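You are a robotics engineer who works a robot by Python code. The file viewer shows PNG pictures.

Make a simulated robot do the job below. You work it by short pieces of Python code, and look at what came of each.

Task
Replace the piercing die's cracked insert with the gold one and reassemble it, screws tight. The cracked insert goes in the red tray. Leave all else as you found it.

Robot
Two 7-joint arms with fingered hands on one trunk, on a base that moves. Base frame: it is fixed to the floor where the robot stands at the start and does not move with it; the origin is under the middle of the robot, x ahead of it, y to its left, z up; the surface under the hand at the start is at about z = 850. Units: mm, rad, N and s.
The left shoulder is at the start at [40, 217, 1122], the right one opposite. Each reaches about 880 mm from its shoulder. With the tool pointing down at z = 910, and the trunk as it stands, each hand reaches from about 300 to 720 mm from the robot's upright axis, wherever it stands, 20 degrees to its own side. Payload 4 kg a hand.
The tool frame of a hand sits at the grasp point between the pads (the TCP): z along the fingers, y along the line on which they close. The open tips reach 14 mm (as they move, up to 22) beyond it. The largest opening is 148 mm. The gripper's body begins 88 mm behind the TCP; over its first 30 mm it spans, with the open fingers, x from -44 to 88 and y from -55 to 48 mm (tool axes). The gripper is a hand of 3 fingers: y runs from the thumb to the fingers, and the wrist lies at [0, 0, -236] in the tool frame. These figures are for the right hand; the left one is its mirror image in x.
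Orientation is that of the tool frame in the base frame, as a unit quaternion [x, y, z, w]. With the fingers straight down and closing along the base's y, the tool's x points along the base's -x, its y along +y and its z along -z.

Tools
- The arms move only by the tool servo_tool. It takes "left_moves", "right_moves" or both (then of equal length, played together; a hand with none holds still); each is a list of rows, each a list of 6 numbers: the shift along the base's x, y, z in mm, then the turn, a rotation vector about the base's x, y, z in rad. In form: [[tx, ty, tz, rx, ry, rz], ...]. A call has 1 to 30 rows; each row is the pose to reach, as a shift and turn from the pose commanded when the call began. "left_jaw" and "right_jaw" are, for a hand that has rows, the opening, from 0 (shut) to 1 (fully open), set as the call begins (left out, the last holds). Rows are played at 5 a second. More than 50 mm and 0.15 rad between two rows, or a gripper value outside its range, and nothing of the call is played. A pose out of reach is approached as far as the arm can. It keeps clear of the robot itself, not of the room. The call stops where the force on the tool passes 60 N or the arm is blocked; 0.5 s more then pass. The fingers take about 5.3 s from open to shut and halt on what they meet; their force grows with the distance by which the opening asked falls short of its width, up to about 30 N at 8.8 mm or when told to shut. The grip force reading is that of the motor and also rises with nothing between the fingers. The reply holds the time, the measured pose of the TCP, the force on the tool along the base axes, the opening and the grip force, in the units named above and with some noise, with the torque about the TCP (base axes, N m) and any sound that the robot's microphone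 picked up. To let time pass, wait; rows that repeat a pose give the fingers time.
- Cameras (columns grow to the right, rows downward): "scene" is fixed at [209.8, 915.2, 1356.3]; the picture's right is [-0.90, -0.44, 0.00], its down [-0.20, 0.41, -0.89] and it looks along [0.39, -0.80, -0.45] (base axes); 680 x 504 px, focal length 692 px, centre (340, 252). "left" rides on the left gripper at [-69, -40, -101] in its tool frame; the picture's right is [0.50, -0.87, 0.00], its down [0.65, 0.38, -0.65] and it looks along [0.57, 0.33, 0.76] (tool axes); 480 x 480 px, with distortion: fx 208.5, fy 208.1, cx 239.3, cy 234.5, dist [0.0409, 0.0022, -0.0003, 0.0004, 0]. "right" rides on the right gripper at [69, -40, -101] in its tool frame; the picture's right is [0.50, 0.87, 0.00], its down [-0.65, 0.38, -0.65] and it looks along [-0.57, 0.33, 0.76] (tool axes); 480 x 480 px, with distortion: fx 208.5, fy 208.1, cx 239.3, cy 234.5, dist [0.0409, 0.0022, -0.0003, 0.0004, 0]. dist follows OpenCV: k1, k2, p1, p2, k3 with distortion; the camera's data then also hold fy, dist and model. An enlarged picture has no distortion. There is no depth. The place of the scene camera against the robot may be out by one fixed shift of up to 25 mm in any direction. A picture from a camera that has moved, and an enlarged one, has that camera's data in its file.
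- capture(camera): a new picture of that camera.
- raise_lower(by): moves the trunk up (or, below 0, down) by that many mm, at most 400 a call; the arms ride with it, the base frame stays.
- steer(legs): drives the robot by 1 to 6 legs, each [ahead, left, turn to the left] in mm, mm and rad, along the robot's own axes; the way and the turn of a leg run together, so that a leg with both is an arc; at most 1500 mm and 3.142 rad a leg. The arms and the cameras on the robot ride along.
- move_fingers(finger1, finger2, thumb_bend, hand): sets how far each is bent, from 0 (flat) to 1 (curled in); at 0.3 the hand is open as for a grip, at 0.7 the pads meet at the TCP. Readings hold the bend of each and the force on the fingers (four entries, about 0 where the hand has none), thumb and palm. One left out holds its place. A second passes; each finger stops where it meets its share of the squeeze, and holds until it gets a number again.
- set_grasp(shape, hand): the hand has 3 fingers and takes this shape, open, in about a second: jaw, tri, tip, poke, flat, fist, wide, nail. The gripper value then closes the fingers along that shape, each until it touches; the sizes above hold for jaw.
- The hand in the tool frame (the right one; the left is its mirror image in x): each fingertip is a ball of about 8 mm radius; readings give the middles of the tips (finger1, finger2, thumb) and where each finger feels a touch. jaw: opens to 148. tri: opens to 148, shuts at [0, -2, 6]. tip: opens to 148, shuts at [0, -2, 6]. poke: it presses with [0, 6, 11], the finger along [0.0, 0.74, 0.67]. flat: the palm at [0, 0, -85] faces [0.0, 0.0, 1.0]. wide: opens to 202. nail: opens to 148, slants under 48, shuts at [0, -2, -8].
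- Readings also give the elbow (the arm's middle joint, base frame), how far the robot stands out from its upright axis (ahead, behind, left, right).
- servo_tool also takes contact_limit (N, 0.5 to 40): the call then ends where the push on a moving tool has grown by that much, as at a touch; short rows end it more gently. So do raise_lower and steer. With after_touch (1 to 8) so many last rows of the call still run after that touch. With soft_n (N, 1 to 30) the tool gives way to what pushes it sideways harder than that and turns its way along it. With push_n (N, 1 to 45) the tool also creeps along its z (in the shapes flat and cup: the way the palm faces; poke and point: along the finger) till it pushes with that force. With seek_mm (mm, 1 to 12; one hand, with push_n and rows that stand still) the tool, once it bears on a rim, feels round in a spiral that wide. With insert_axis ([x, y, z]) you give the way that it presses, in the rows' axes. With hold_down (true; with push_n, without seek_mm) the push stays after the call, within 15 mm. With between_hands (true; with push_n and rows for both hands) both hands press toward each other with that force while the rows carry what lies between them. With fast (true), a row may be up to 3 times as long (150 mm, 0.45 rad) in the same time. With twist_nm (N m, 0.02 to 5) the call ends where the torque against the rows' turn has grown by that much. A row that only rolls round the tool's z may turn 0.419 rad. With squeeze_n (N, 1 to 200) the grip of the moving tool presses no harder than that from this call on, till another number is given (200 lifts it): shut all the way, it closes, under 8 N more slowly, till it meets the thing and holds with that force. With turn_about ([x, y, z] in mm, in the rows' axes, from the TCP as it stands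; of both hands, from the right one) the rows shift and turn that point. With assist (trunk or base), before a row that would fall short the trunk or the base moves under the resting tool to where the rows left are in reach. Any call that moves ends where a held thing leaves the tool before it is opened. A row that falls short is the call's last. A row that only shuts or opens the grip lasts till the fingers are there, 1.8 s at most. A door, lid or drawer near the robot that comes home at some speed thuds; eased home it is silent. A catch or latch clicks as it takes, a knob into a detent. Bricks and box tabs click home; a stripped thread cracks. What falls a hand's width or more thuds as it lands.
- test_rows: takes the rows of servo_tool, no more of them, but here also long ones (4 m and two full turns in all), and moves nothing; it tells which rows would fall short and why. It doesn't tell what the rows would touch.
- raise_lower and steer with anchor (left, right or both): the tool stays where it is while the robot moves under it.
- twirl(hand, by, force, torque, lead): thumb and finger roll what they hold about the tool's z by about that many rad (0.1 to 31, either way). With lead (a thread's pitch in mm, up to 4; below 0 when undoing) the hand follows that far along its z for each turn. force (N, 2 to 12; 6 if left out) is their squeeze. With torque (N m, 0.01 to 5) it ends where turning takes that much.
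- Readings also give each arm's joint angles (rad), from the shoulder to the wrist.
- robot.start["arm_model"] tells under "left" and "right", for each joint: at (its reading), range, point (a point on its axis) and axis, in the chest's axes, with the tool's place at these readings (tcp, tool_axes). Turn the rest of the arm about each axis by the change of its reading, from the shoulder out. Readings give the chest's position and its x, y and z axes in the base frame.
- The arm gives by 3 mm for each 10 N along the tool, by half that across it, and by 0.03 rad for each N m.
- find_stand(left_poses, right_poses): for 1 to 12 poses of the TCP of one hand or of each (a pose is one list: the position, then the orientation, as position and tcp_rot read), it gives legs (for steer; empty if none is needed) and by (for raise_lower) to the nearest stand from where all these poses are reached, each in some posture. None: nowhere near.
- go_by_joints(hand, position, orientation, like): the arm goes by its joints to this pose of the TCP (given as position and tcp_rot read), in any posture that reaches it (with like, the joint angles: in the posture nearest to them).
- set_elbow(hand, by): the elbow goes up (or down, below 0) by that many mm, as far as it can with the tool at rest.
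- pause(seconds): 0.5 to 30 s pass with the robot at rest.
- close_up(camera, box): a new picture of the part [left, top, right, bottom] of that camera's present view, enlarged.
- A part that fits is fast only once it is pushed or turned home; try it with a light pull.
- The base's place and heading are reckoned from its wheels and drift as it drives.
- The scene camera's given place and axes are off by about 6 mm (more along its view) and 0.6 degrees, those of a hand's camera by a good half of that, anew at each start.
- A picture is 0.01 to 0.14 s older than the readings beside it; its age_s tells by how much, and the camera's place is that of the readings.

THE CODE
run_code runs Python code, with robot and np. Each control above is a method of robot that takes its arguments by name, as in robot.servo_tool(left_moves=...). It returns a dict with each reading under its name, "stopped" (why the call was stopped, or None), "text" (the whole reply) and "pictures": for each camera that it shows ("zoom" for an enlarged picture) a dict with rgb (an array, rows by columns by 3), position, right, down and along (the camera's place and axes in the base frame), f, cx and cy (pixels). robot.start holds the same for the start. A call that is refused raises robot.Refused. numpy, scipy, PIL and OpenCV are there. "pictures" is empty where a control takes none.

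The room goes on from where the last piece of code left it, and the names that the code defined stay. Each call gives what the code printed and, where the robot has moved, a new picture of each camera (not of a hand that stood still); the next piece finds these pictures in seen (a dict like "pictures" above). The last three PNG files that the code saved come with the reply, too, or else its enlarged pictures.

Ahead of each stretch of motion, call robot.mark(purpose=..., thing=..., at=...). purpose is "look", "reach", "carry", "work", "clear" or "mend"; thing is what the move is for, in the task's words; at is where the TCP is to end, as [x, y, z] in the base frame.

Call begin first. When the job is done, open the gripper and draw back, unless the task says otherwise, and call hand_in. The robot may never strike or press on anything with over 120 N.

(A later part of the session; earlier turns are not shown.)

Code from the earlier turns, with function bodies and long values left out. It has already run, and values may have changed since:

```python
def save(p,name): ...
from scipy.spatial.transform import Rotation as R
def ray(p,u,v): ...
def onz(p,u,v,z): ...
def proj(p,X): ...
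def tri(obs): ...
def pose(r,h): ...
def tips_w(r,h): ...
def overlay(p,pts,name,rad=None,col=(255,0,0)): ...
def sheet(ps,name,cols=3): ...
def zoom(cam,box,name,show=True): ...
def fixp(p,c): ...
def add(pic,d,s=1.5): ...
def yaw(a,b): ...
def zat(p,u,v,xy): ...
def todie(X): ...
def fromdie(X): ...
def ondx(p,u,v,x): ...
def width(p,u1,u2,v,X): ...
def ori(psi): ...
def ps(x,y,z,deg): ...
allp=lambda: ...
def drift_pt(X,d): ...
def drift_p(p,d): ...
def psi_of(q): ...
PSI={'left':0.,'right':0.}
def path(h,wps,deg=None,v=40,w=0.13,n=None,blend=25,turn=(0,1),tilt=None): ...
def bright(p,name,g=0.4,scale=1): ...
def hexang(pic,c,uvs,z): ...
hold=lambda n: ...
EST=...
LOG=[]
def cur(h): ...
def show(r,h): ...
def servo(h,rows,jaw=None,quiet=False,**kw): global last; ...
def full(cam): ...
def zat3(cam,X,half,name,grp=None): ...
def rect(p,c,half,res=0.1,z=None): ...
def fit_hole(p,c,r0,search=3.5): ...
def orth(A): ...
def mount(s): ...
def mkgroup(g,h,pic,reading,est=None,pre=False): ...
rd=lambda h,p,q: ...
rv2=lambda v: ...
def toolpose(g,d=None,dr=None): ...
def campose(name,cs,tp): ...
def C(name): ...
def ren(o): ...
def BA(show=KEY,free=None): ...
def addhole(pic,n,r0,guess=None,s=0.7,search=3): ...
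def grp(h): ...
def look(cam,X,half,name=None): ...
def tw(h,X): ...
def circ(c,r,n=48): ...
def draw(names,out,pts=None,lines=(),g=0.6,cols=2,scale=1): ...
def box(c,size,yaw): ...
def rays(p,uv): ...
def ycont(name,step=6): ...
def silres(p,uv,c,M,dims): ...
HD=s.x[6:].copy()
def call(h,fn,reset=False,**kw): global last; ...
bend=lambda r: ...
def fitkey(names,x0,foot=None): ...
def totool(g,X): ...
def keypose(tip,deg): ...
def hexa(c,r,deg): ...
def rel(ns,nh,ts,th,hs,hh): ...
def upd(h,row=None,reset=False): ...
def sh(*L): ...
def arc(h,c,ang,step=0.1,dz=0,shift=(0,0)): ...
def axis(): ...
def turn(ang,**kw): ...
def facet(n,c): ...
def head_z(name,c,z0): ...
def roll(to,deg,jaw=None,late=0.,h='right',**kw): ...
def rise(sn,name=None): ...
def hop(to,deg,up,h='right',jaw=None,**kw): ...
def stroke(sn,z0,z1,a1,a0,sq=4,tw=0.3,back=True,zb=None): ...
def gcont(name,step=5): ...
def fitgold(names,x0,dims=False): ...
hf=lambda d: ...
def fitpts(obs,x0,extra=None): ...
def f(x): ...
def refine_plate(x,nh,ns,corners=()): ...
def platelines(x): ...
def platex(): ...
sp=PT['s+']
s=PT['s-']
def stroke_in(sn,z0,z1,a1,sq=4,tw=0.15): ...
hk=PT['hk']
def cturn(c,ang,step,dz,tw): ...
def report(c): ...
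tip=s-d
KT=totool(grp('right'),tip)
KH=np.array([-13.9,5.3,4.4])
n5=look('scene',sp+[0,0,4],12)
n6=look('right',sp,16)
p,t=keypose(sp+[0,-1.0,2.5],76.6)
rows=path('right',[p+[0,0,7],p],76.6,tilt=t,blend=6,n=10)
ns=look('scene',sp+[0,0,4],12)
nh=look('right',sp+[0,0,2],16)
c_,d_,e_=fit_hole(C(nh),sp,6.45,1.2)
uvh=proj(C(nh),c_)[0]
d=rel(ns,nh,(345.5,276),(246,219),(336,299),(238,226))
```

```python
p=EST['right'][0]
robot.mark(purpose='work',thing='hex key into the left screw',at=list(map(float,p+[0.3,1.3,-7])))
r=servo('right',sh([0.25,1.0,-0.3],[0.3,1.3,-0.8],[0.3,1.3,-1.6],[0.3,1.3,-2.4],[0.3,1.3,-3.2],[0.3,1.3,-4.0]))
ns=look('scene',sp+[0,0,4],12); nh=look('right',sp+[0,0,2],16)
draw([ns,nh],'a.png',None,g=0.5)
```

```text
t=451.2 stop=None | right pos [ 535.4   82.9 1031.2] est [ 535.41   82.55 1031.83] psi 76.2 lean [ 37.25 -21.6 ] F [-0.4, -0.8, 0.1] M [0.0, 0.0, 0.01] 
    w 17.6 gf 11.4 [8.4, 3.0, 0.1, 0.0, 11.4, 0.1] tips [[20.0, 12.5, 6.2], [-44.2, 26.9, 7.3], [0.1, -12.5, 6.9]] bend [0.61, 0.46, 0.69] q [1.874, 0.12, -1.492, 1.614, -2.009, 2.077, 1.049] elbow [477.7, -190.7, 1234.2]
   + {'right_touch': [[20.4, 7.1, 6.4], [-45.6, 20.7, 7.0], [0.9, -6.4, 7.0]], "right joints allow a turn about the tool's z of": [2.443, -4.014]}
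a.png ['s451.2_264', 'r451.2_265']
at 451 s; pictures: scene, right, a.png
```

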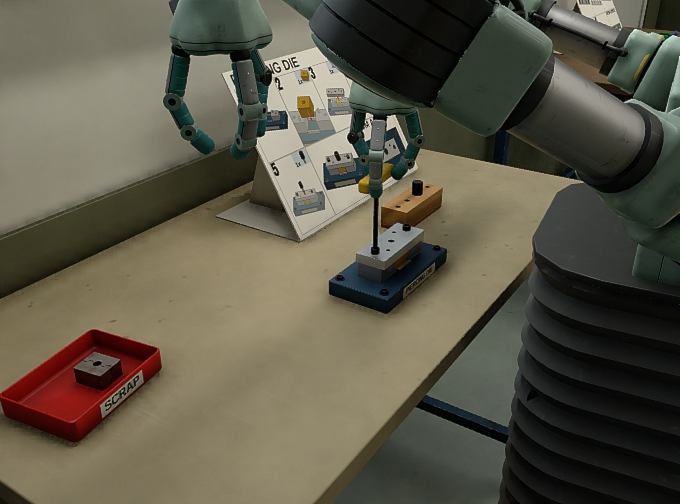

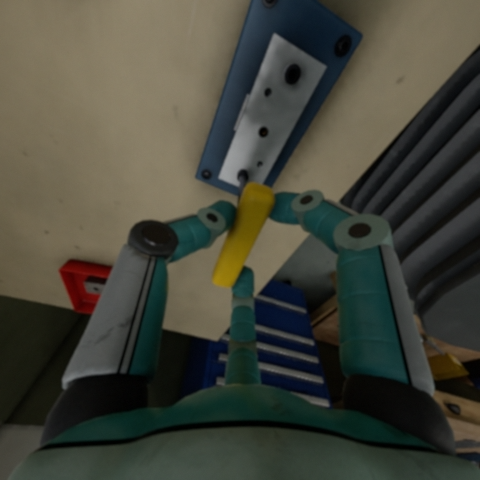

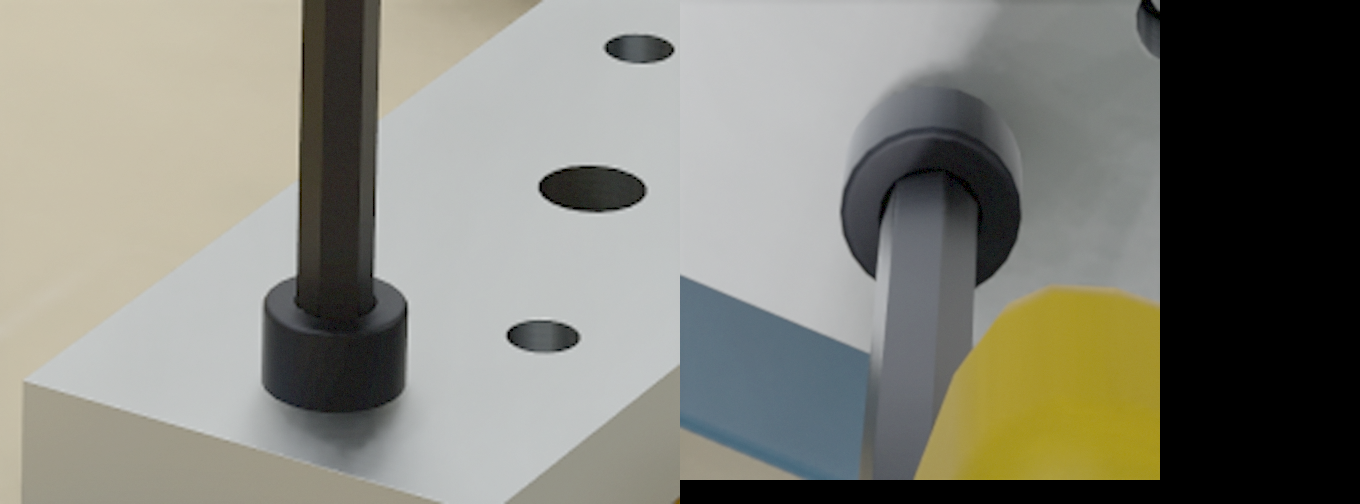

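```python
for l in LOG[-16:]: print(l['time'],l['right_position'],round(np.degrees(psi_of(R.from_quat(l['right_tcp_rot']))),1),l['right_moment'],l['right_force'],l['right_finger forces'],l['stopped'])
robot.mark(purpose='work',thing='left screw',at=[528,84,1029])
r=servo('right',sh([0,0,-1.2],[0,0,-2.3]))
r=cturn(sp,-0.6,0.04,-0.3,0.55)
x=report(sp)
```

```text
424.6 [539.8, 3.8, 1038.4] 161.0 [-0.01, 0.0, -0.01] [0.6, 0.4, 1.1] [6.5, 2.9, 0.0, 0.1, 9.5, 0.0] None
425.6 [538.6, 3.4, 1037.7] 161.1 [-0.01, -0.02, -0.02] [1.3, 0.2, 2.6] [4.7, 1.5, 0.0, 0.0, 6.1, 0.0] None
427.1 [539.0, 3.2, 1037.2] 161.1 [-0.01, 0.01, 0.05] [0.1, 0.8, 0.7] [0.1, 1.2, 0.0, 0.1, 1.3, 0.0] None
428.0 [539.5, 5.2, 1030.7] 160.7 [-0.03, -0.02, -0.01] [0.2, -0.8, -0.3] [0.0, 0.0, 0.1, 0.0, 0.0, 0.0] stopped in row 2 (right hand): the held thing left the tool; the commanded pose is now the measured one
429.2 [539.3, 4.7, 1030.2] 160.7 [-0.08, 0.0, 0.05] [0.3, -0.5, -0.3] [11.1, 3.4, 0.1, 0.0, 13.8, 0.0] None
430.3 [532.3, 3.1, 1030.7] 155.1 [-0.1, -0.01, 0.04] [-0.3, -0.8, 0.2] [11.4, 4.2, 0.0, 0.0, 14.7, 0.1] None
436.3 [523.8, -7.6, 1030.1] 91.6 [0.05, 0.01, 0.14] [1.4, 1.0, 1.2] [2.2, 3.0, 0.1, 0.1, 6.3, 0.0] stopped in row 20 (right hand): the torque grew by the amount asked; the commanded pose is now the measured one
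437.3 [526.0, -9.9, 1028.4] 91.8 [-0.19, -0.08, 0.43] [4.0, -1.2, -0.3] [9.0, 9.2, 0.0, 0.1, 21.5, 0.0] None
440.1 [523.4, -8.7, 1027.8] 82.6 [-0.1, -0.02, 0.42] [5.3, 0.5, -0.5] [8.4, 9.0, 0.1, 0.1, 21.8, 0.0] stopped in row 8 (right hand): the torque grew by the amount asked; the commanded pose is now the measured one
441.8 [527.7, -10.8, 1027.9] 87.6 [-0.1, 0.05, 0.21] [-0.7, 0.7, 0.1] [10.0, 7.3, 0.1, 0.0, 17.0, 0.0] None
443.4 [526.8, -11.0, 1028.8] 87.7 [0.11, 0.03, 0.26] [0.5, 0.7, 0.6] [6.6, 5.8, 0.1, 0.1, 12.5, 0.1] None
444.2 [528.9, -8.7, 1029.7] 91.4 [-0.11, -0.01, 0.04] [-0.7, -1.3, 1.9] [8.5, 3.8, 0.0, 0.1, 12.4, 0.1] None
445.3 [528.8, -8.5, 1029.6] 91.4 [0.04, 0.01, 0.01] [-0.9, 0.8, 1.8] [9.3, 2.4, 0.0, 0.0, 11.6, 0.0] None
447.0 [529.0, -10.6, 1041.4] 91.4 [-0.02, 0.0, -0.02] [-0.1, 0.1, 0.1] [8.3, 3.0, 0.0, 0.0, 11.3, 0.0] None
449.7 [535.1, 80.8, 1036.3] 76.3 [-0.02, 0.0, 0.02] [1.1, -0.6, -0.6] [8.2, 2.9, 0.1, 0.0, 11.2, 0.0] None
451.2 [535.4, 82.9, 1031.2] 76.2 [0.0, 0.0, 0.01] [-0.4, -0.8, 0.1] [8.4, 3.0, 0.1, 0.0, 11.4, 0.1] None
t=451.9 stop=None | right pos [ 535.5   82.5 1030.7] est [ 535.44   82.53 1029.9 ] psi 76.3 lean [ 40.43 -19.08] F [-0.5, 0.4, 1.2] M [0.02, -0.02, -0.01] 
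    w 17.6 gf 11.3 [8.4, 3.0, 0.0, 0.1, 11.4, 0.0] tips [[20.0, 12.5, 6.2], [-44.2, 26.9, 7.3], [0.1, -12.5, 6.9]] bend [0.61, 0.46, 0.69] q [1.869, 0.122, -1.492, 1.621, -2.012, 2.073, 1.054] elbow [477.8, -186.7, 1234.3]
   + {'right_touch': [[19.8, 7.4, 6.0], [-45.6, 21.2, 6.7], [0.4, -7.0, 7.0]], "right joints allow a turn about the tool's z of": [2.443, -4.014]}
t=457.5 stop=stopped in row 15 (right hand): the torque grew by the amount asked; the commanded pose is now the measured one | right pos [ 527.4   84.5 1028.5] est [ 527.39   84.49 1028.51] psi 44.7 lean [ 23.68 -31.34] F [0.8, -1.0, 1.1] M [-0.07, -0.02, 0.31] 
    w 16.7 gf 6.7 [1.0, 5.3, 0.1, 0.1, 7.6, 0.1] tips [[17.3, 13.1, 7.2], [-43.7, 28.5, 6.0], [0.5, -13.6, 6.7]] bend [0.63, 0.46, 0.69] q [1.826, 0.105, -1.431, 1.627, -2.096, 2.176, 1.58] elbow [482.5, -184.9, 1217.5]
   + {'right_touch': [[15.4, 6.8, 6.5], [-45.6, 23.7, 5.9], [3.1, -7.7, 7.1]], "right joints allow a turn about the tool's z of": [1.92, -4.538], 'stopped in row 15 (right hand)': 'the torque grew by the amount asked; the commanded pose is now the measured one'}
(24.0, 13.0, 8.4)
key [ 533.11   97.43 1024.42] [ 1.99  2.69 60.69] 0.1871170768625685
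[920.52 920.58] [-13.32   5.33   3.67]
a.png ['s457.5_268', 'r457.5_267', 's457.5_269', 'r457.5_266']
at 457 s; pictures: scene, right, a.png
```

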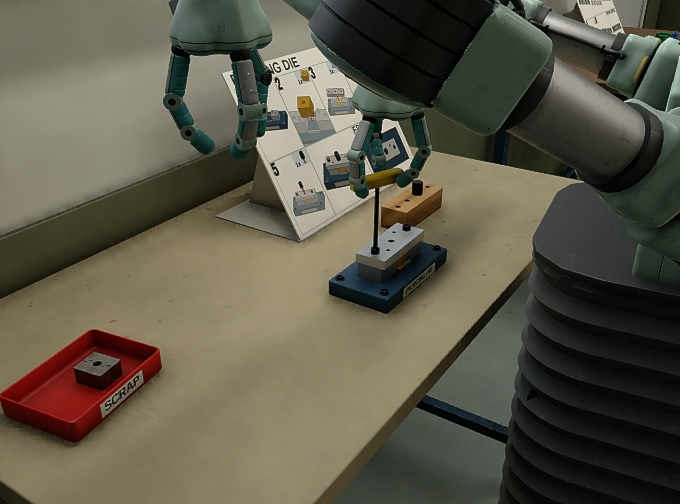

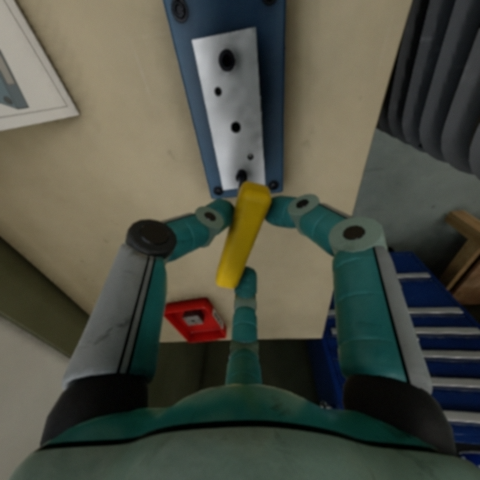

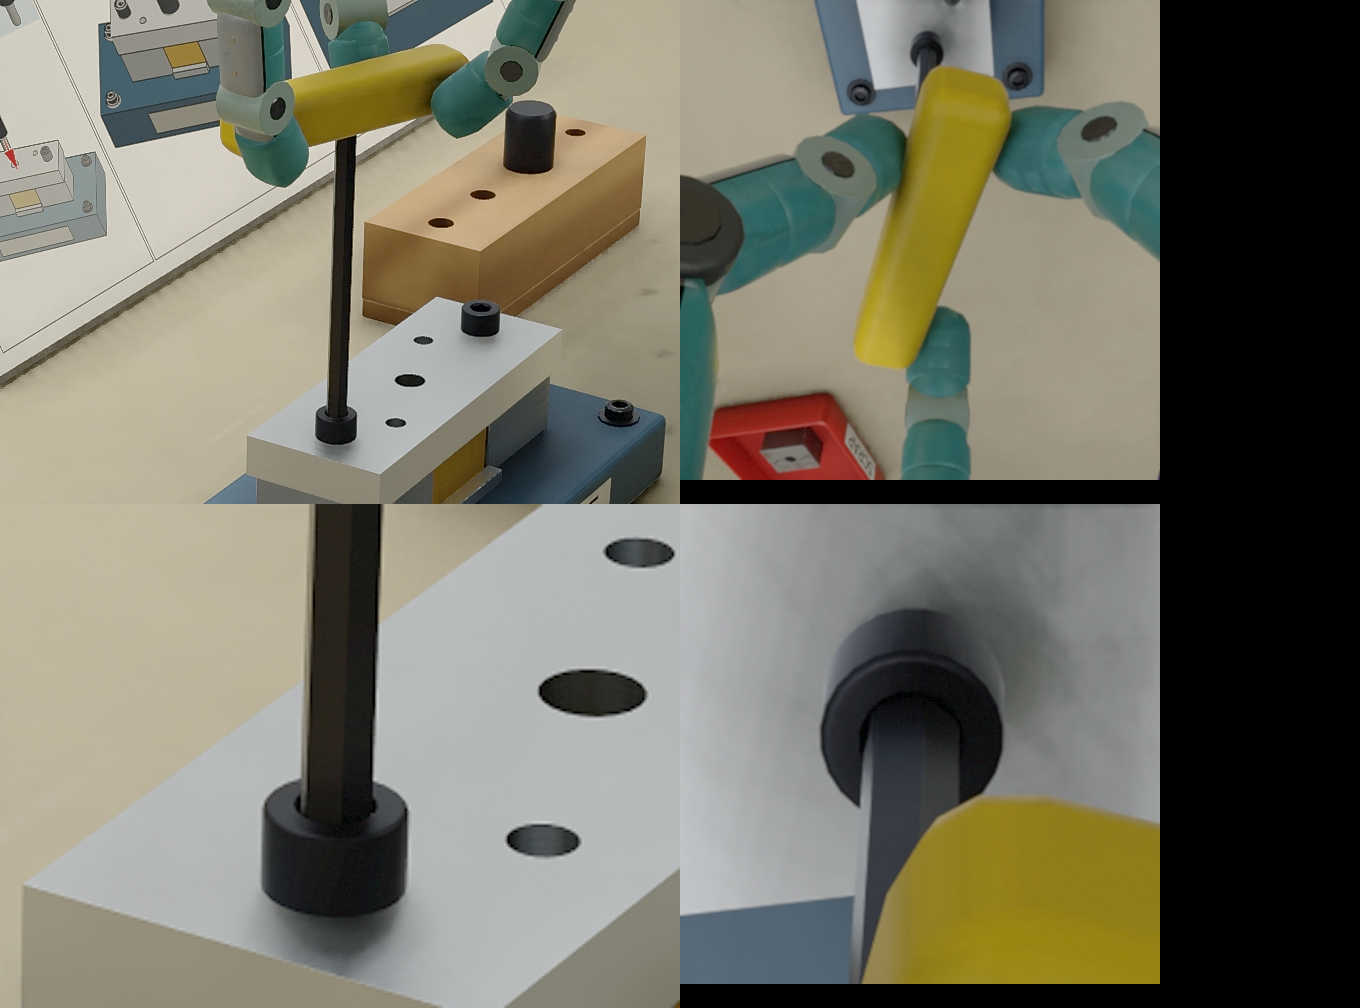

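```python
KH=np.array([-13.4,5.3,3.7])
robot.mark(purpose='work',thing='hex key in the left screw',at=[529,83.8,1028.5])
r=call('right','move_fingers',hand='right',finger1=bend(22.5),finger2=bend(52.5),thumb_bend=0.698)
r=turn(0.15,step=0.05,shift=(0.2,-0.3))
x=report(sp)
```

```text
t=458.4 stop=None | right pos [ 526.2   84.2 1029.1] est [ 526.8    84.35 1028.8 ] psi 45.2 lean [ 20.9  -34.62] F [1.18, -2.02, 1.02] M [-0.07, 0.0, 0.59] 
    w 14.7 gf 14.1 [2.7, 10.0, 0.0, 0.0, 15.3, 0.0] tips [[10.5, 15.0, 5.3], [-46.5, 29.2, 5.9], [-0.2, -11.3, 6.8]] bend [0.65, 0.45, 0.69] q [1.826, 0.105, -1.435, 1.627, -2.094, 2.176, 1.571] elbow [479.3, -182.3, 1218.4]
   + {'right_touch': [[9.8, 9.5, 5.4], [-46.8, 24.6, 6.2], [0.9, -7.2, 6.3]]}
t=459.6 stop=None | right pos [ 529.8   82.9 1028.9] est [ 529.32   83.16 1028.84] psi 52.9 lean [ 26.76 -31.37] F [0.3, -0.2, -0.6] M [0.03, 0.02, 0.0] 
    w 23.3 gf 6.2 [4.0, 2.0, 0.1, 0.1, 5.7, 0.0] tips [[30.0, 12.2, 5.9], [-44.9, 29.8, 5.7], [0.2, -12.0, 6.3]] bend [0.57, 0.45, 0.68] q [1.84, 0.112, -1.45, 1.625, -2.073, 2.15, 1.438] elbow [482.9, -183.9, 1224.3]
   + {'right_touch': [[28.9, 6.5, 5.4], [-46.5, 24.6, 5.8], [0.5, -5.8, 6.2]], "right joints allow a turn about the tool's z of": [2.094, -4.538]}
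(24.0, 10.0, 8.9)
key [ 532.36   96.96 1025.6 ] [ 1.4   2.51 66.85] 0.16744860772724346
[920.52 920.58] [-13.35   6.49   2.77]
a.png ['s459.6_272', 'r459.6_271', 's459.6_273', 'r459.6_270']
at 460 s; pictures: scene, right, a.png
```

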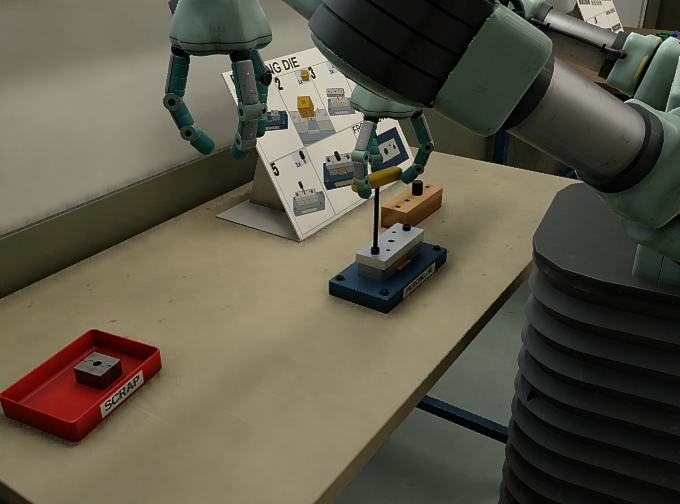

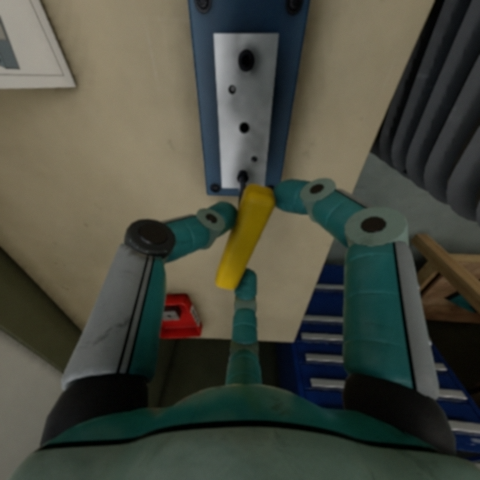

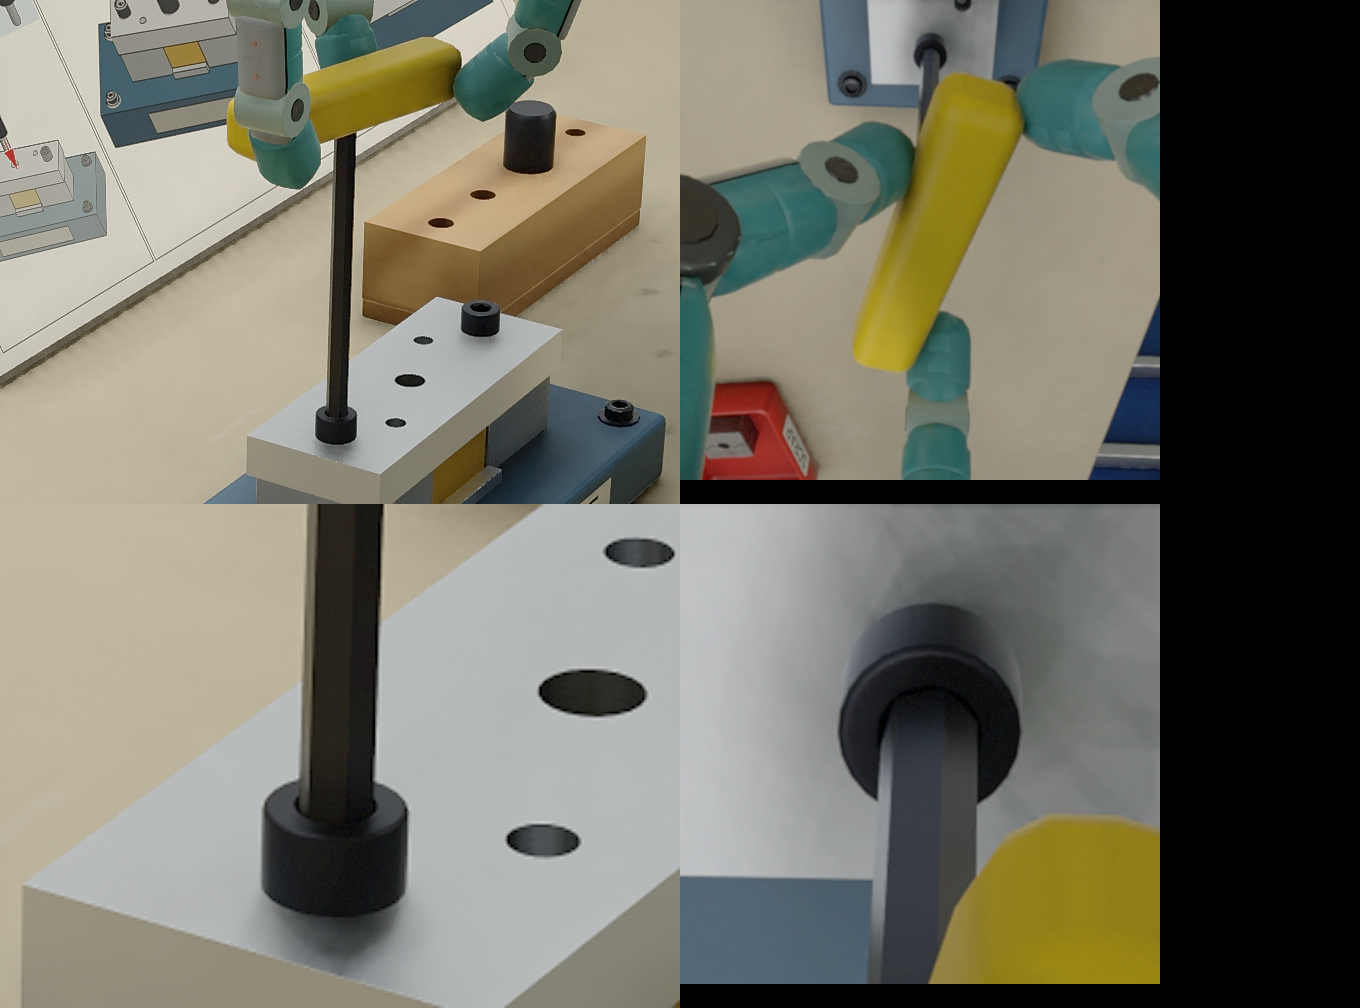

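```python
r=call('right','move_fingers',hand='right',finger1=bend(22.5),finger2=bend(52.5),thumb_bend=0.698)
x=report(sp)
```

```text
t=460.6 stop=None | right pos [ 529.5   82.8 1028.9] est [ 529.37   83.06 1028.86] psi 53.0 lean [ 25.89 -29.54] F [-0.49, 0.06, -1.39] M [0.05, 0.02, 0.0] 
    w 15.0 gf 10.9 [8.7, 2.9, 0.1, 0.0, 11.1, 0.0] tips [[13.5, 12.6, 4.2], [-46.8, 25.4, 5.9], [0.0, -14.8, 6.0]] bend [0.65, 0.45, 0.67] q [1.838, 0.113, -1.45, 1.627, -2.073, 2.149, 1.44] elbow [479.7, -182.7, 1221.1]
   + {'right_touch': [[12.6, 6.5, 3.8], [-47.1, 18.7, 5.6], [1.1, -8.6, 5.8]]}
(24.0, 11.0, 8.9)
key [ 535.26   96.13 1024.98] [ 2.51  4.29 64.09] 0.18461293696282244
[920.52 920.58] [-14.2    3.46   3.42]
a.png ['s460.6_276', 'r460.6_275', 's460.6_277', 'r460.6_274']
at 461 s; pictures: scene, right, a.png
```

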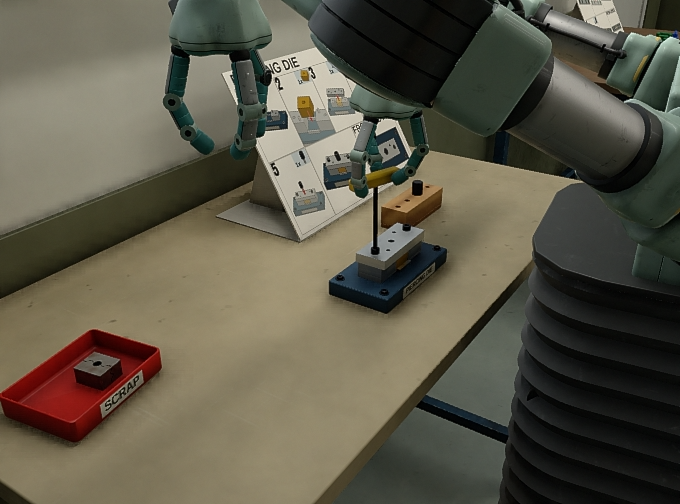

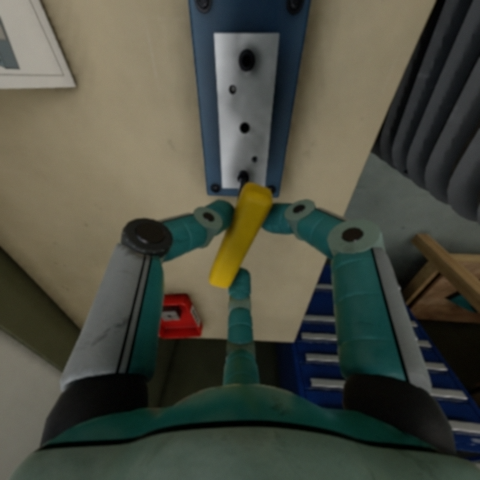

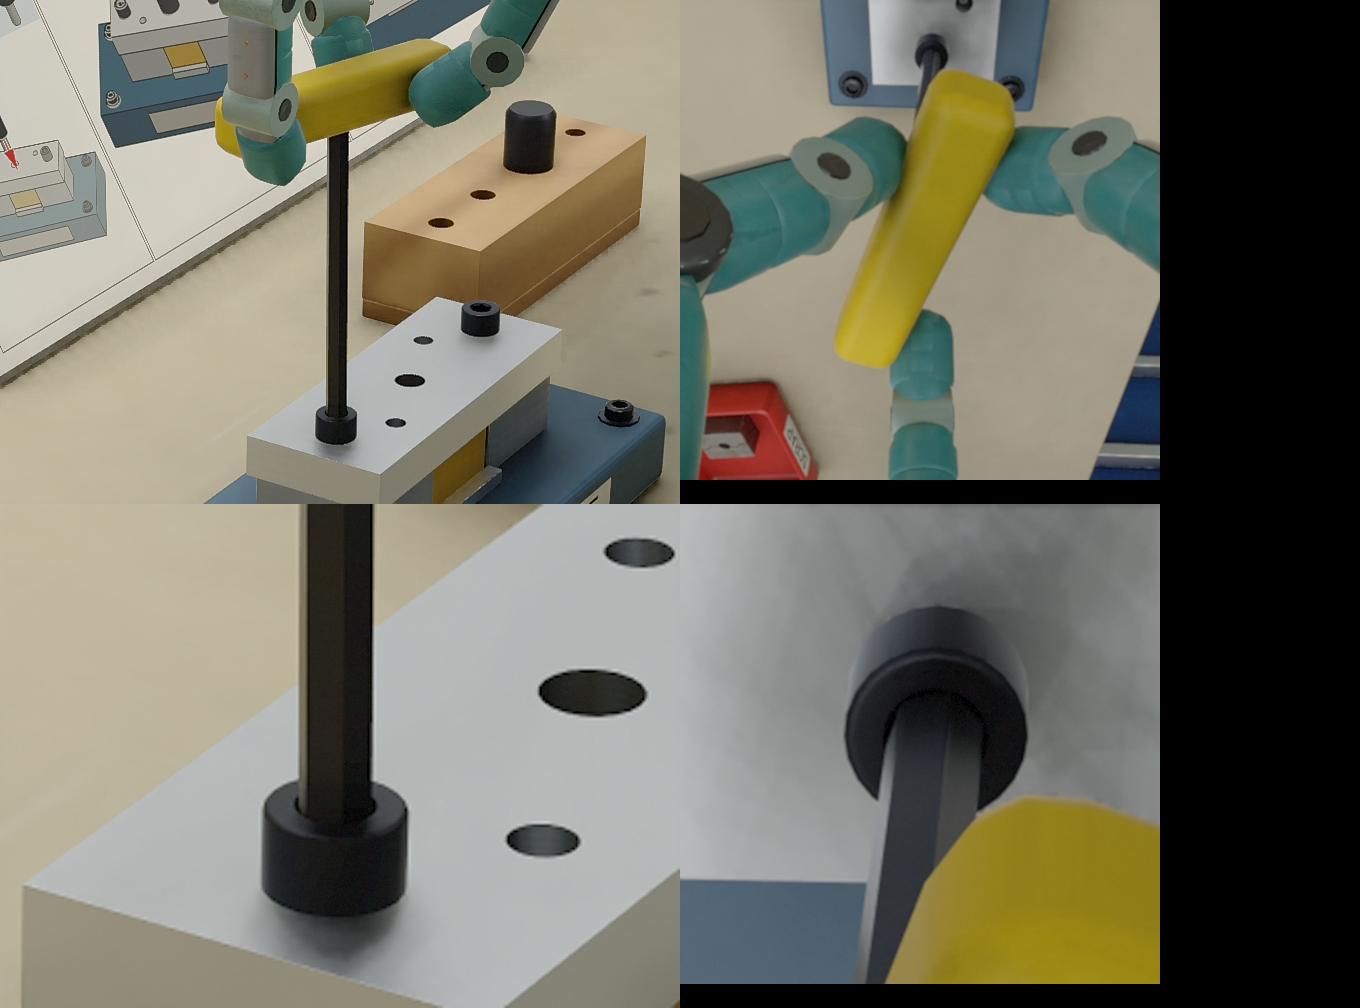

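```python
for l in LOG[-52:]: print(l['time'],l['right_position'],round(np.degrees(psi_of(R.from_quat(l['right_tcp_rot']))),1),l['right_moment'][2],l['right_finger forces'],l['right_gripper_width'],l['right_joint angles'][6])
KH=np.array([-14.2,3.5,3.4]); KT=totool(grp('right'),np.r_[sp[:2],916.6]); print(KT)
p,t=keypose(hk+[0,2.5,3.5],-19); print(p,t)
p0=EST['right'][0].copy(); ps=PSI['right']
rows=path('right',[p0+[0,0,20],np.r_[p[:2],p0[2]+18],p],-19,tilt=t,blend=[6,14],turn=(0.08,0.85)); PSI['right']=ps
print(len(rows)); print(np.round(rows,2)); print(robot.test_rows(right_moves=[list(map(float,x)) for x in rows])['text'])
```

```text
344.3 [520.1, 3.7, 927.4] -55.4 0.01 [3.4, 3.3, 0.0, 0.1, 3.9, 0.0] 9.1 -2.693
348.1 [519.4, 4.4, 929.9] -31.9 -0.01 [2.2, 3.2, 0.0, 0.0, 2.5, 0.1] 9.1 3.019
349.1 [519.5, 4.1, 929.5] -31.8 -0.03 [0.0, 0.1, 0.0, 0.0, 0.0, 0.0] 19.3 3.014
352.9 [520.4, 3.7, 927.0] -55.0 -0.01 [0.1, 0.5, 0.1, 0.0, 0.2, 0.0] 20.8 -2.698
353.6 [520.8, 3.1, 929.0] -55.2 0.0 [0.7, 1.2, 0.0, 0.0, 0.2, 0.1] 9.8 -2.702
357.3 [520.7, 3.7, 930.2] -16.2 -0.01 [3.5, 2.7, 0.1, 0.0, 4.1, 0.0] 9.5 2.766
358.9 [521.8, 4.2, 930.1] -16.2 -0.01 [0.0, 0.0, 0.1, 0.1, 0.0, 0.0] 20.7 2.768
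362.5 [517.9, 3.4, 928.8] -54.4 0.02 [0.2, 0.1, 0.1, 0.0, 0.5, 0.0] 21.6 -2.705
364.0 [518.4, 3.3, 929.3] -54.7 -0.02 [5.6, 3.5, 0.1, 0.1, 3.6, 0.0] 7.9 -2.705
367.3 [521.9, 4.3, 928.4] 0.1 0.05 [8.6, 4.4, 0.0, 0.1, 8.7, 0.0] 7.5 2.508
369.4 [521.0, 4.5, 927.4] 0.2 -0.01 [0.2, 0.2, 0.0, 0.0, 0.0, 0.0] 20.8 2.506
373.1 [551.1, -236.9, 1000.8] -18.2 0.01 [0.0, 0.0, 0.0, 0.1, 0.1, 0.1] 93.0 2.147
374.0 [551.0, -236.6, 1000.9] -18.2 0.0 [0.0, 0.0, 0.0, 0.1, 0.1, 0.1] 36.7 2.147
375.8 [552.5, -234.8, 973.6] -18.2 0.01 [0.1, 0.0, 0.0, 0.0, 0.1, 0.0] 36.2 2.194
377.1 [552.6, -234.8, 973.1] -18.2 0.01 [11.0, 2.8, 0.0, 0.0, 13.6, 0.1] 17.3 2.192
379.5 [551.5, -236.0, 1018.0] -18.2 0.01 [11.0, 2.8, 0.0, 0.0, 13.9, 0.0] 17.3 2.117
386.3 [546.2, 80.7, 1059.9] -169.9 -0.01 [11.1, 2.9, 0.0, 0.0, 14.0, 0.0] 17.3 -1.005
389.5 [525.0, 114.3, 1038.1] -88.4 0.01 [11.2, 2.8, 0.0, 0.0, 14.0, 0.0] 17.3 -2.281
390.7 [525.9, 114.8, 1035.7] -88.4 -0.01 [11.3, 3.0, 0.1, 0.0, 13.9, 0.1] 17.3 -2.278
391.6 [526.8, 113.4, 1031.1] -88.2 0.0 [11.3, 3.1, 0.0, 0.1, 14.3, 0.0] 17.2 -2.267
396.5 [545.7, 83.5, 1031.1] 111.2 0.05 [11.4, 3.2, 0.0, 0.0, 14.1, 0.0] 17.2 0.419
402.8 [520.8, 84.1, 1031.0] 25.7 0.05 [11.2, 3.0, 0.1, 0.0, 14.1, 0.0] 17.2 1.995
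407.4 [514.0, 101.3, 1030.5] -31.8 0.2 [7.0, 5.1, 0.0, 0.1, 12.2, 0.0] 17.3 2.995
410.1 [516.7, 107.9, 1029.7] -52.2 0.32 [5.3, 7.7, 0.0, 0.0, 13.6, 0.0] 17.2 3.032
411.1 [515.4, 107.5, 1032.0] -46.5 0.01 [4.2, 1.3, 0.1, 0.0, 5.3, 0.0] 18.1 2.96
412.2 [515.5, 106.9, 1038.6] -46.5 0.05 [7.4, 3.3, 0.0, 0.1, 10.3, 0.0] 17.4 2.951
418.3 [540.6, 3.6, 1040.9] 161.1 0.03 [5.3, 1.6, 0.0, 0.0, 7.1, 0.1] 18.7 -0.518
419.8 [538.1, 2.4, 1043.0] 160.9 0.01 [3.5, 1.0, 0.0, 0.0, 4.4, 0.0] 19.0 -0.515
421.0 [539.6, 1.6, 1041.3] 160.9 -0.02 [8.7, 2.4, 0.0, 0.0, 10.9, 0.0] 17.4 -0.517
421.9 [539.8, 1.6, 1040.9] 160.9 0.01 [6.2, 2.9, 0.1, 0.1, 9.2, 0.0] 18.5 -0.517
423.6 [539.0, 3.9, 1040.0] 161.0 0.05 [6.4, 3.0, 0.1, 0.1, 9.3, 0.0] 18.6 -0.546
424.6 [539.8, 3.8, 1038.4] 161.0 -0.01 [6.5, 2.9, 0.0, 0.1, 9.5, 0.0] 18.6 -0.55
425.6 [538.6, 3.4, 1037.7] 161.1 -0.02 [4.7, 1.5, 0.0, 0.0, 6.1, 0.0] 19.2 -0.545
427.1 [539.0, 3.2, 1037.2] 161.1 0.05 [0.1, 1.2, 0.0, 0.1, 1.3, 0.0] 21.4 -0.546
428.0 [539.5, 5.2, 1030.7] 160.7 -0.01 [0.0, 0.0, 0.1, 0.0, 0.0, 0.0] 24.5 -0.483
429.2 [539.3, 4.7, 1030.2] 160.7 0.05 [11.1, 3.4, 0.1, 0.0, 13.8, 0.0] 17.2 -0.483
430.3 [532.3, 3.1, 1030.7] 155.1 0.04 [11.4, 4.2, 0.0, 0.0, 14.7, 0.1] 17.1 -0.323
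436.3 [523.8, -7.6, 1030.1] 91.6 0.14 [2.2, 3.0, 0.1, 0.1, 6.3, 0.0] 18.5 0.756
437.3 [526.0, -9.9, 1028.4] 91.8 0.43 [9.0, 9.2, 0.0, 0.1, 21.5, 0.0] 16.0 0.749
440.1 [523.4, -8.7, 1027.8] 82.6 0.42 [8.4, 9.0, 0.1, 0.1, 21.8, 0.0] 16.1 0.911
441.8 [527.7, -10.8, 1027.9] 87.6 0.21 [10.0, 7.3, 0.1, 0.0, 17.0, 0.0] 16.5 0.819
443.4 [526.8, -11.0, 1028.8] 87.7 0.26 [6.6, 5.8, 0.1, 0.1, 12.5, 0.1] 16.6 0.815
444.2 [528.9, -8.7, 1029.7] 91.4 0.04 [8.5, 3.8, 0.0, 0.1, 12.4, 0.1] 18.1 0.75
445.3 [528.8, -8.5, 1029.6] 91.4 0.01 [9.3, 2.4, 0.0, 0.0, 11.6, 0.0] 16.5 0.75
447.0 [529.0, -10.6, 1041.4] 91.4 -0.02 [8.3, 3.0, 0.0, 0.0, 11.3, 0.0] 17.6 0.731
449.7 [535.1, 80.8, 1036.3] 76.3 0.02 [8.2, 2.9, 0.1, 0.0, 11.2, 0.0] 17.6 1.044
451.2 [535.4, 82.9, 1031.2] 76.2 0.01 [8.4, 3.0, 0.1, 0.0, 11.4, 0.1] 17.6 1.049
451.9 [535.5, 82.5, 1030.7] 76.3 -0.01 [8.4, 3.0, 0.0, 0.1, 11.4, 0.0] 17.6 1.054
457.5 [527.4, 84.5, 1028.5] 44.7 0.31 [1.0, 5.3, 0.1, 0.1, 7.6, 0.1] 16.7 1.58
458.4 [526.2, 84.2, 1029.1] 45.2 0.59 [2.7, 10.0, 0.0, 0.0, 15.3, 0.0] 14.7 1.571
459.6 [529.8, 82.9, 1028.9] 52.9 0.0 [4.0, 2.0, 0.1, 0.1, 5.7, 0.0] 23.3 1.438
460.6 [529.5, 82.8, 1028.9] 53.0 0.0 [8.7, 2.9, 0.1, 0.0, 11.1, 0.0] 15.0 1.44
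[-14.61   9.72 111.64]
[ 553.36 -230.29 1005.17] [-0.05  0.02  0.  ]
15
[[   0.      0.      7.78   -0.      0.     -0.  ]
 [   0.83  -10.79   19.93   -0.      0.     -0.  ]
 [   3.    -39.25   19.75   -0.      0.     -0.12]
 [   5.18  -67.71   19.57   -0.      0.     -0.25]
 [   7.36  -96.16   19.39    0.      0.     -0.38]
 [   9.54 -124.62   19.2    -0.      0.     -0.5 ]
 [  11.72 -153.07   19.02   -0.     -0.     -0.63]
 [  13.9  -181.53   18.84   -0.     -0.     -0.76]
 [  16.07 -209.99   18.66   -0.     -0.     -0.88]
 [  18.25 -238.44   18.48   -0.01   -0.01   -1.01]
 [  20.43 -266.9    18.3    -0.01   -0.01   -1.14]
 [  22.61 -295.35   18.11   -0.01   -0.01   -1.26]
 [  23.99 -313.35    2.26   -0.01   -0.01   -1.26]
 [  23.99 -313.35  -17.2    -0.02   -0.01   -1.26]
 [  23.99 -313.35  -23.69   -0.02   -0.01   -1.26]]
every row is in reach
right fingertips at the last pose, as now bent (base frame): [[544.0, -213.0, 1001.0], [605.0, -221.0, 998.0], [548.0, -244.0, 1000.0]]
at 461 s; pictures: scene
```

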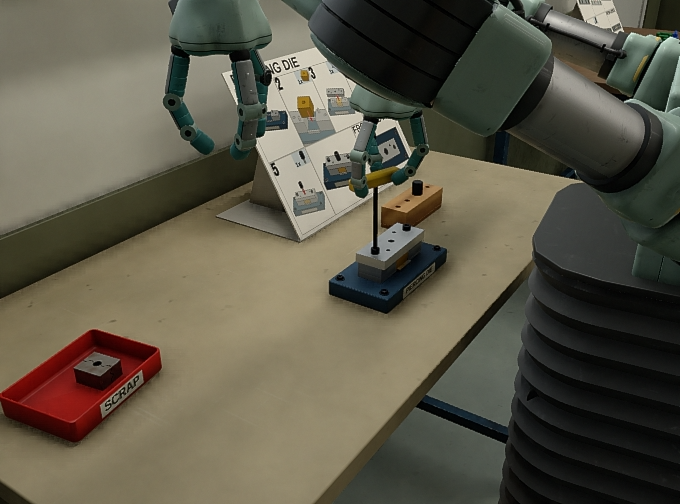

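```python
p,t=keypose(hk+[0,2.0,4.5],-19)
robot.mark(purpose='carry',thing='hex key back to its hole in the block',at=list(map(float,p)))
r=servo('right',sh([0,0,2],[0,0,5.5],[0,0,10]))
assert r['right_finger_force']>8 and not r['stopped']
p0=EST['right'][0].copy()
rows=path('right',[p0+[0,0,10],np.r_[p[:2],p0[2]+6],p],-19,tilt=t,blend=[5,14],turn=(0.05,0.85),n=19)
r=servo('right',rows)
ns=look('scene',hk+[0,0,4],12); nh=look('right',hk+[0,0,2],16)
draw([ns,nh],'a.png',None,g=0.6)
```

```text
t=461.8 stop=None | right pos [ 529.6   84.1 1040. ] est [ 529.43   83.33 1039.15] psi 52.9 lean [ 25.86 -34.05] F [-0.1, 0.7, -0.9] M [-0.06, -0.01, 0.01] 
    w 21.7 gf 7.3 [5.0, 2.4, 0.0, 0.0, 7.3, 0.0] tips [[29.2, 14.2, 8.9], [-46.3, 33.3, 6.5], [0.0, -8.7, 8.0]] bend [0.56, 0.44, 0.7] q [1.861, 0.106, -1.447, 1.606, -2.061, 2.161, 1.426] elbow [478.0, -183.2, 1233.2]
   + {'right_touch': [[26.3, 8.1, 8.3], [-49.4, 26.2, 3.5], [0.9, -3.0, 8.0]], "right joints allow a turn about the tool's z of": [2.094, -4.363]}
Traceback (most recent call last):
  File "code124", line 4, in <module>
    assert r['right_finger_force']>8 and not r['stopped']
           ^^^^^^^^^^^^^^^^^^^^^^^^^^^^^^^^^^^^^^^^^^^^^^
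AssertionError
at 462 s; pictures: scene, right
```

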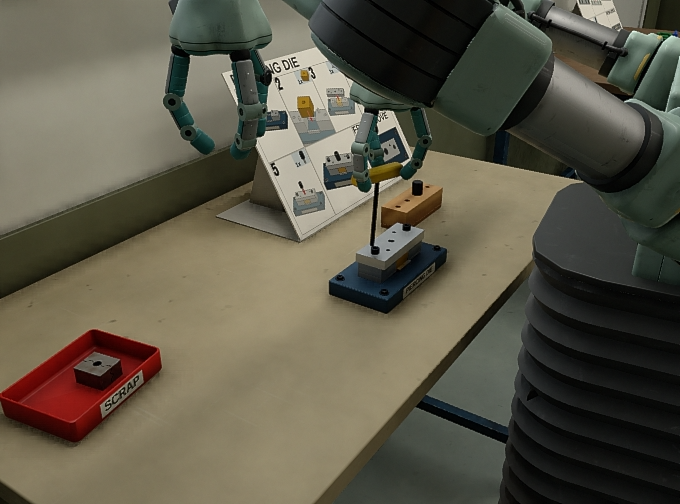

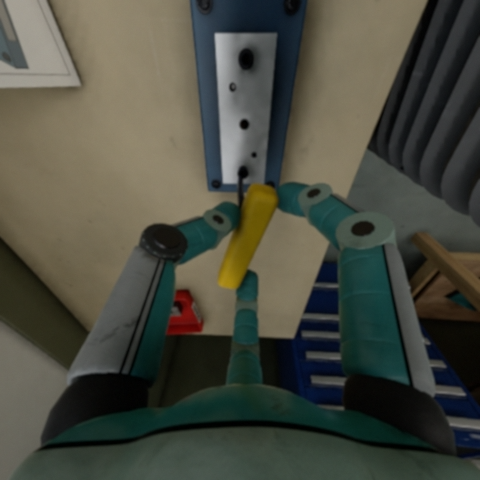

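```python
ns=look('scene',sp+[0,0,4],12); nh=look('right',sp+[0,0,4],16); n1=look('right',tw('right',KH),85); n2=look('scene',sp+[0,0,62],55)
x=fitkey([n1,n2],np.r_[tw('right',KH),0,0,PSI['right']+.2],None); print(totool(grp('right'),x[:3]),HD if np.size(HD)<10 else np.ptp(np.array(HD),axis=0))
draw([ns,nh,n2,n1],'a.png',None,g=0.55)
```

```text
key [ 531.15   99.28 1033.59] [ 2.59  0.63 66.29] 0.1587254477142923
[-13.36   8.77   5.04] [84.28 17.64 16.98  4.52]
a.png ['s461.8_278', 'r461.8_279', 's461.8_281', 'r461.8_280']
at 462 s; pictures: a.png
```

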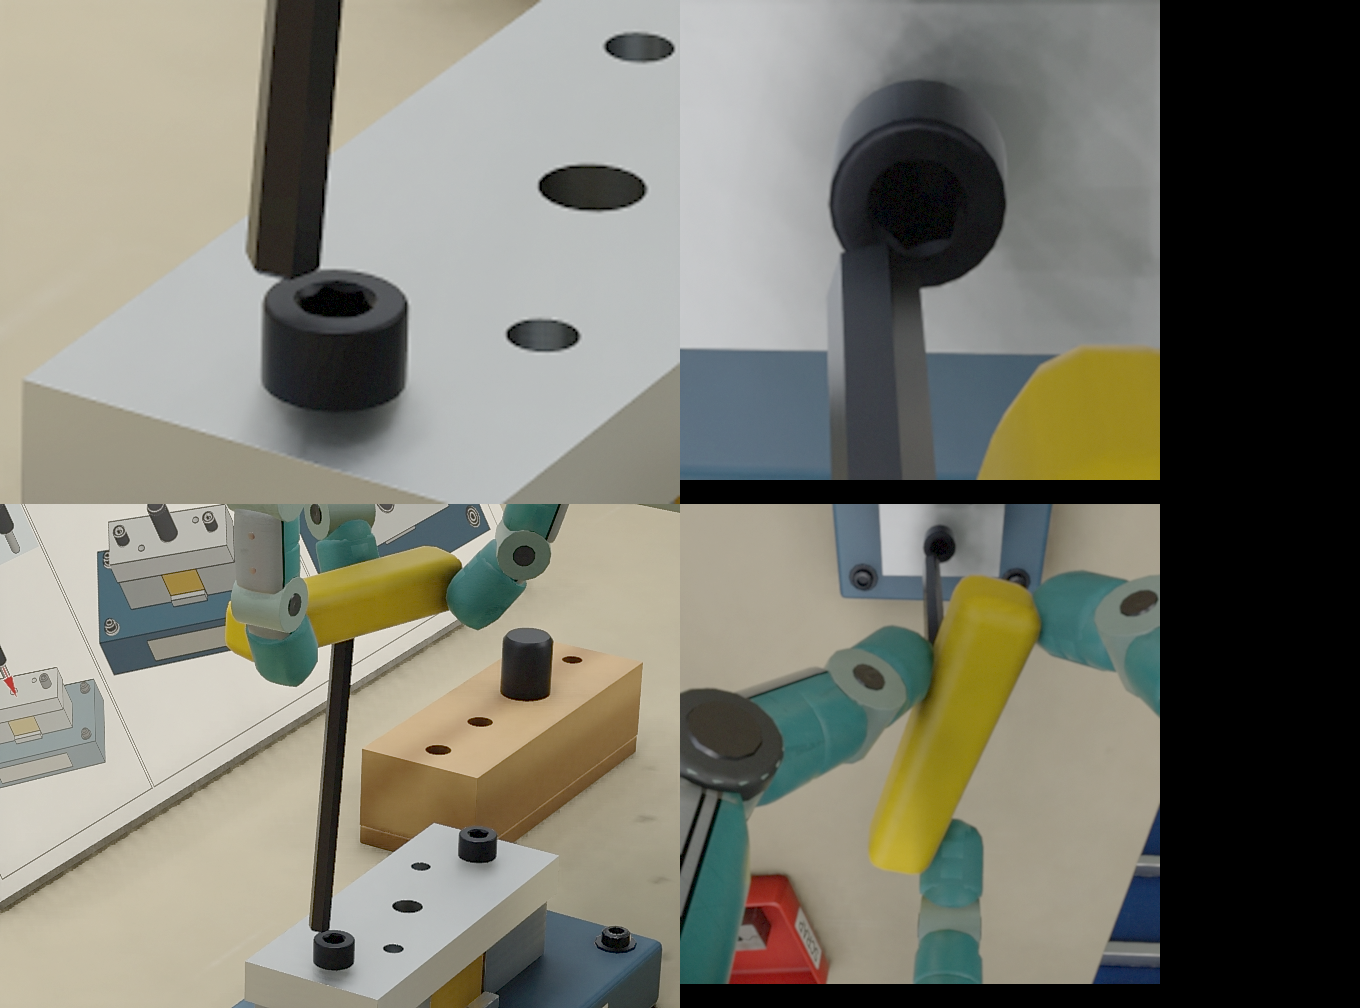

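```python
robot.mark(purpose='mend',thing='grip on the hex key',at=list(map(float,EST['right'][0])))
r=call('right','move_fingers',hand='right',finger1=0.605,finger2=bend(53),thumb_bend=0.70)
```

```text
t=462.8 stop=None | right pos [ 529.2   84.1 1039.8] est [ 529.38   83.48 1039.28] psi 52.7 lean [ 25.81 -34.07] F [-0.13, -0.19, -0.45] M [0.0, -0.01, 0.01] 
    w 22.8 gf 11.9 [7.8, 4.2, 0.0, 0.1, 11.8, 0.1] tips [[25.9, 19.3, 8.6], [-43.8, 26.2, 5.0], [0.0, -7.5, 6.1]] bend [0.56, 0.46, 0.7] q [1.861, 0.106, -1.447, 1.607, -2.061, 2.161, 1.426] elbow [478.0, -183.2, 1233.2]
   + {'right_touch': [[27.4, 13.9, 8.0], [-45.3, 21.0, 5.3], [0.2, -2.2, 5.9]]}
at 463 s; pictures: scene
```

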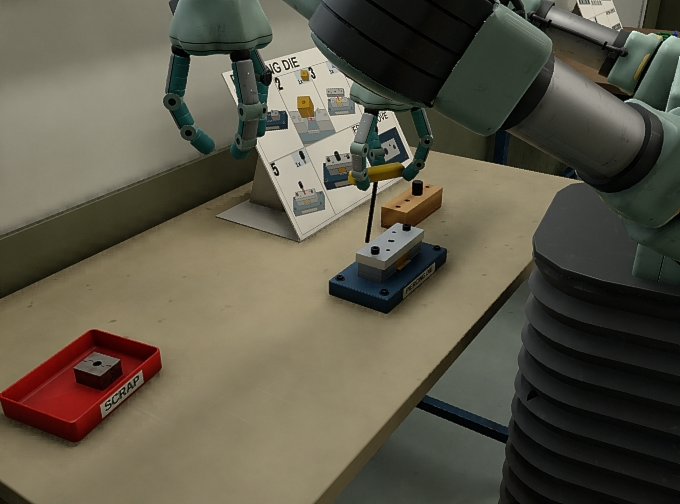

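```python
ns=look('scene',sp+[8,0,6],16); nh=look('right',sp+[8,0,6],22); n1=look('right',tw('right',KH),85); n2=look('scene',sp+[0,0,62],55); n3=look('scene',tw('right',KH),30); 
x=fitkey([n1,n2],np.r_[tw('right',KH),0,0,PSI['right']+.2],None); print(totool(grp('right'),x[:3]))
n4=look('left',tw('right',KH)+[0,0,-40],60)
draw([ns,nh,n2,n1,n3,n4],'a.png',None,g=0.55)
```

```text
key [ 532.26  101.03 1035.  ] [ 0.04 -4.7  58.23] 0.11584607163243676
[-15.38   8.73   3.62]
a.png ['s462.8_282', 'r462.8_283', 's462.8_285', 'r462.8_284', 's462.8_286', 'l462.8_287']
at 463 s; pictures: a.png
```

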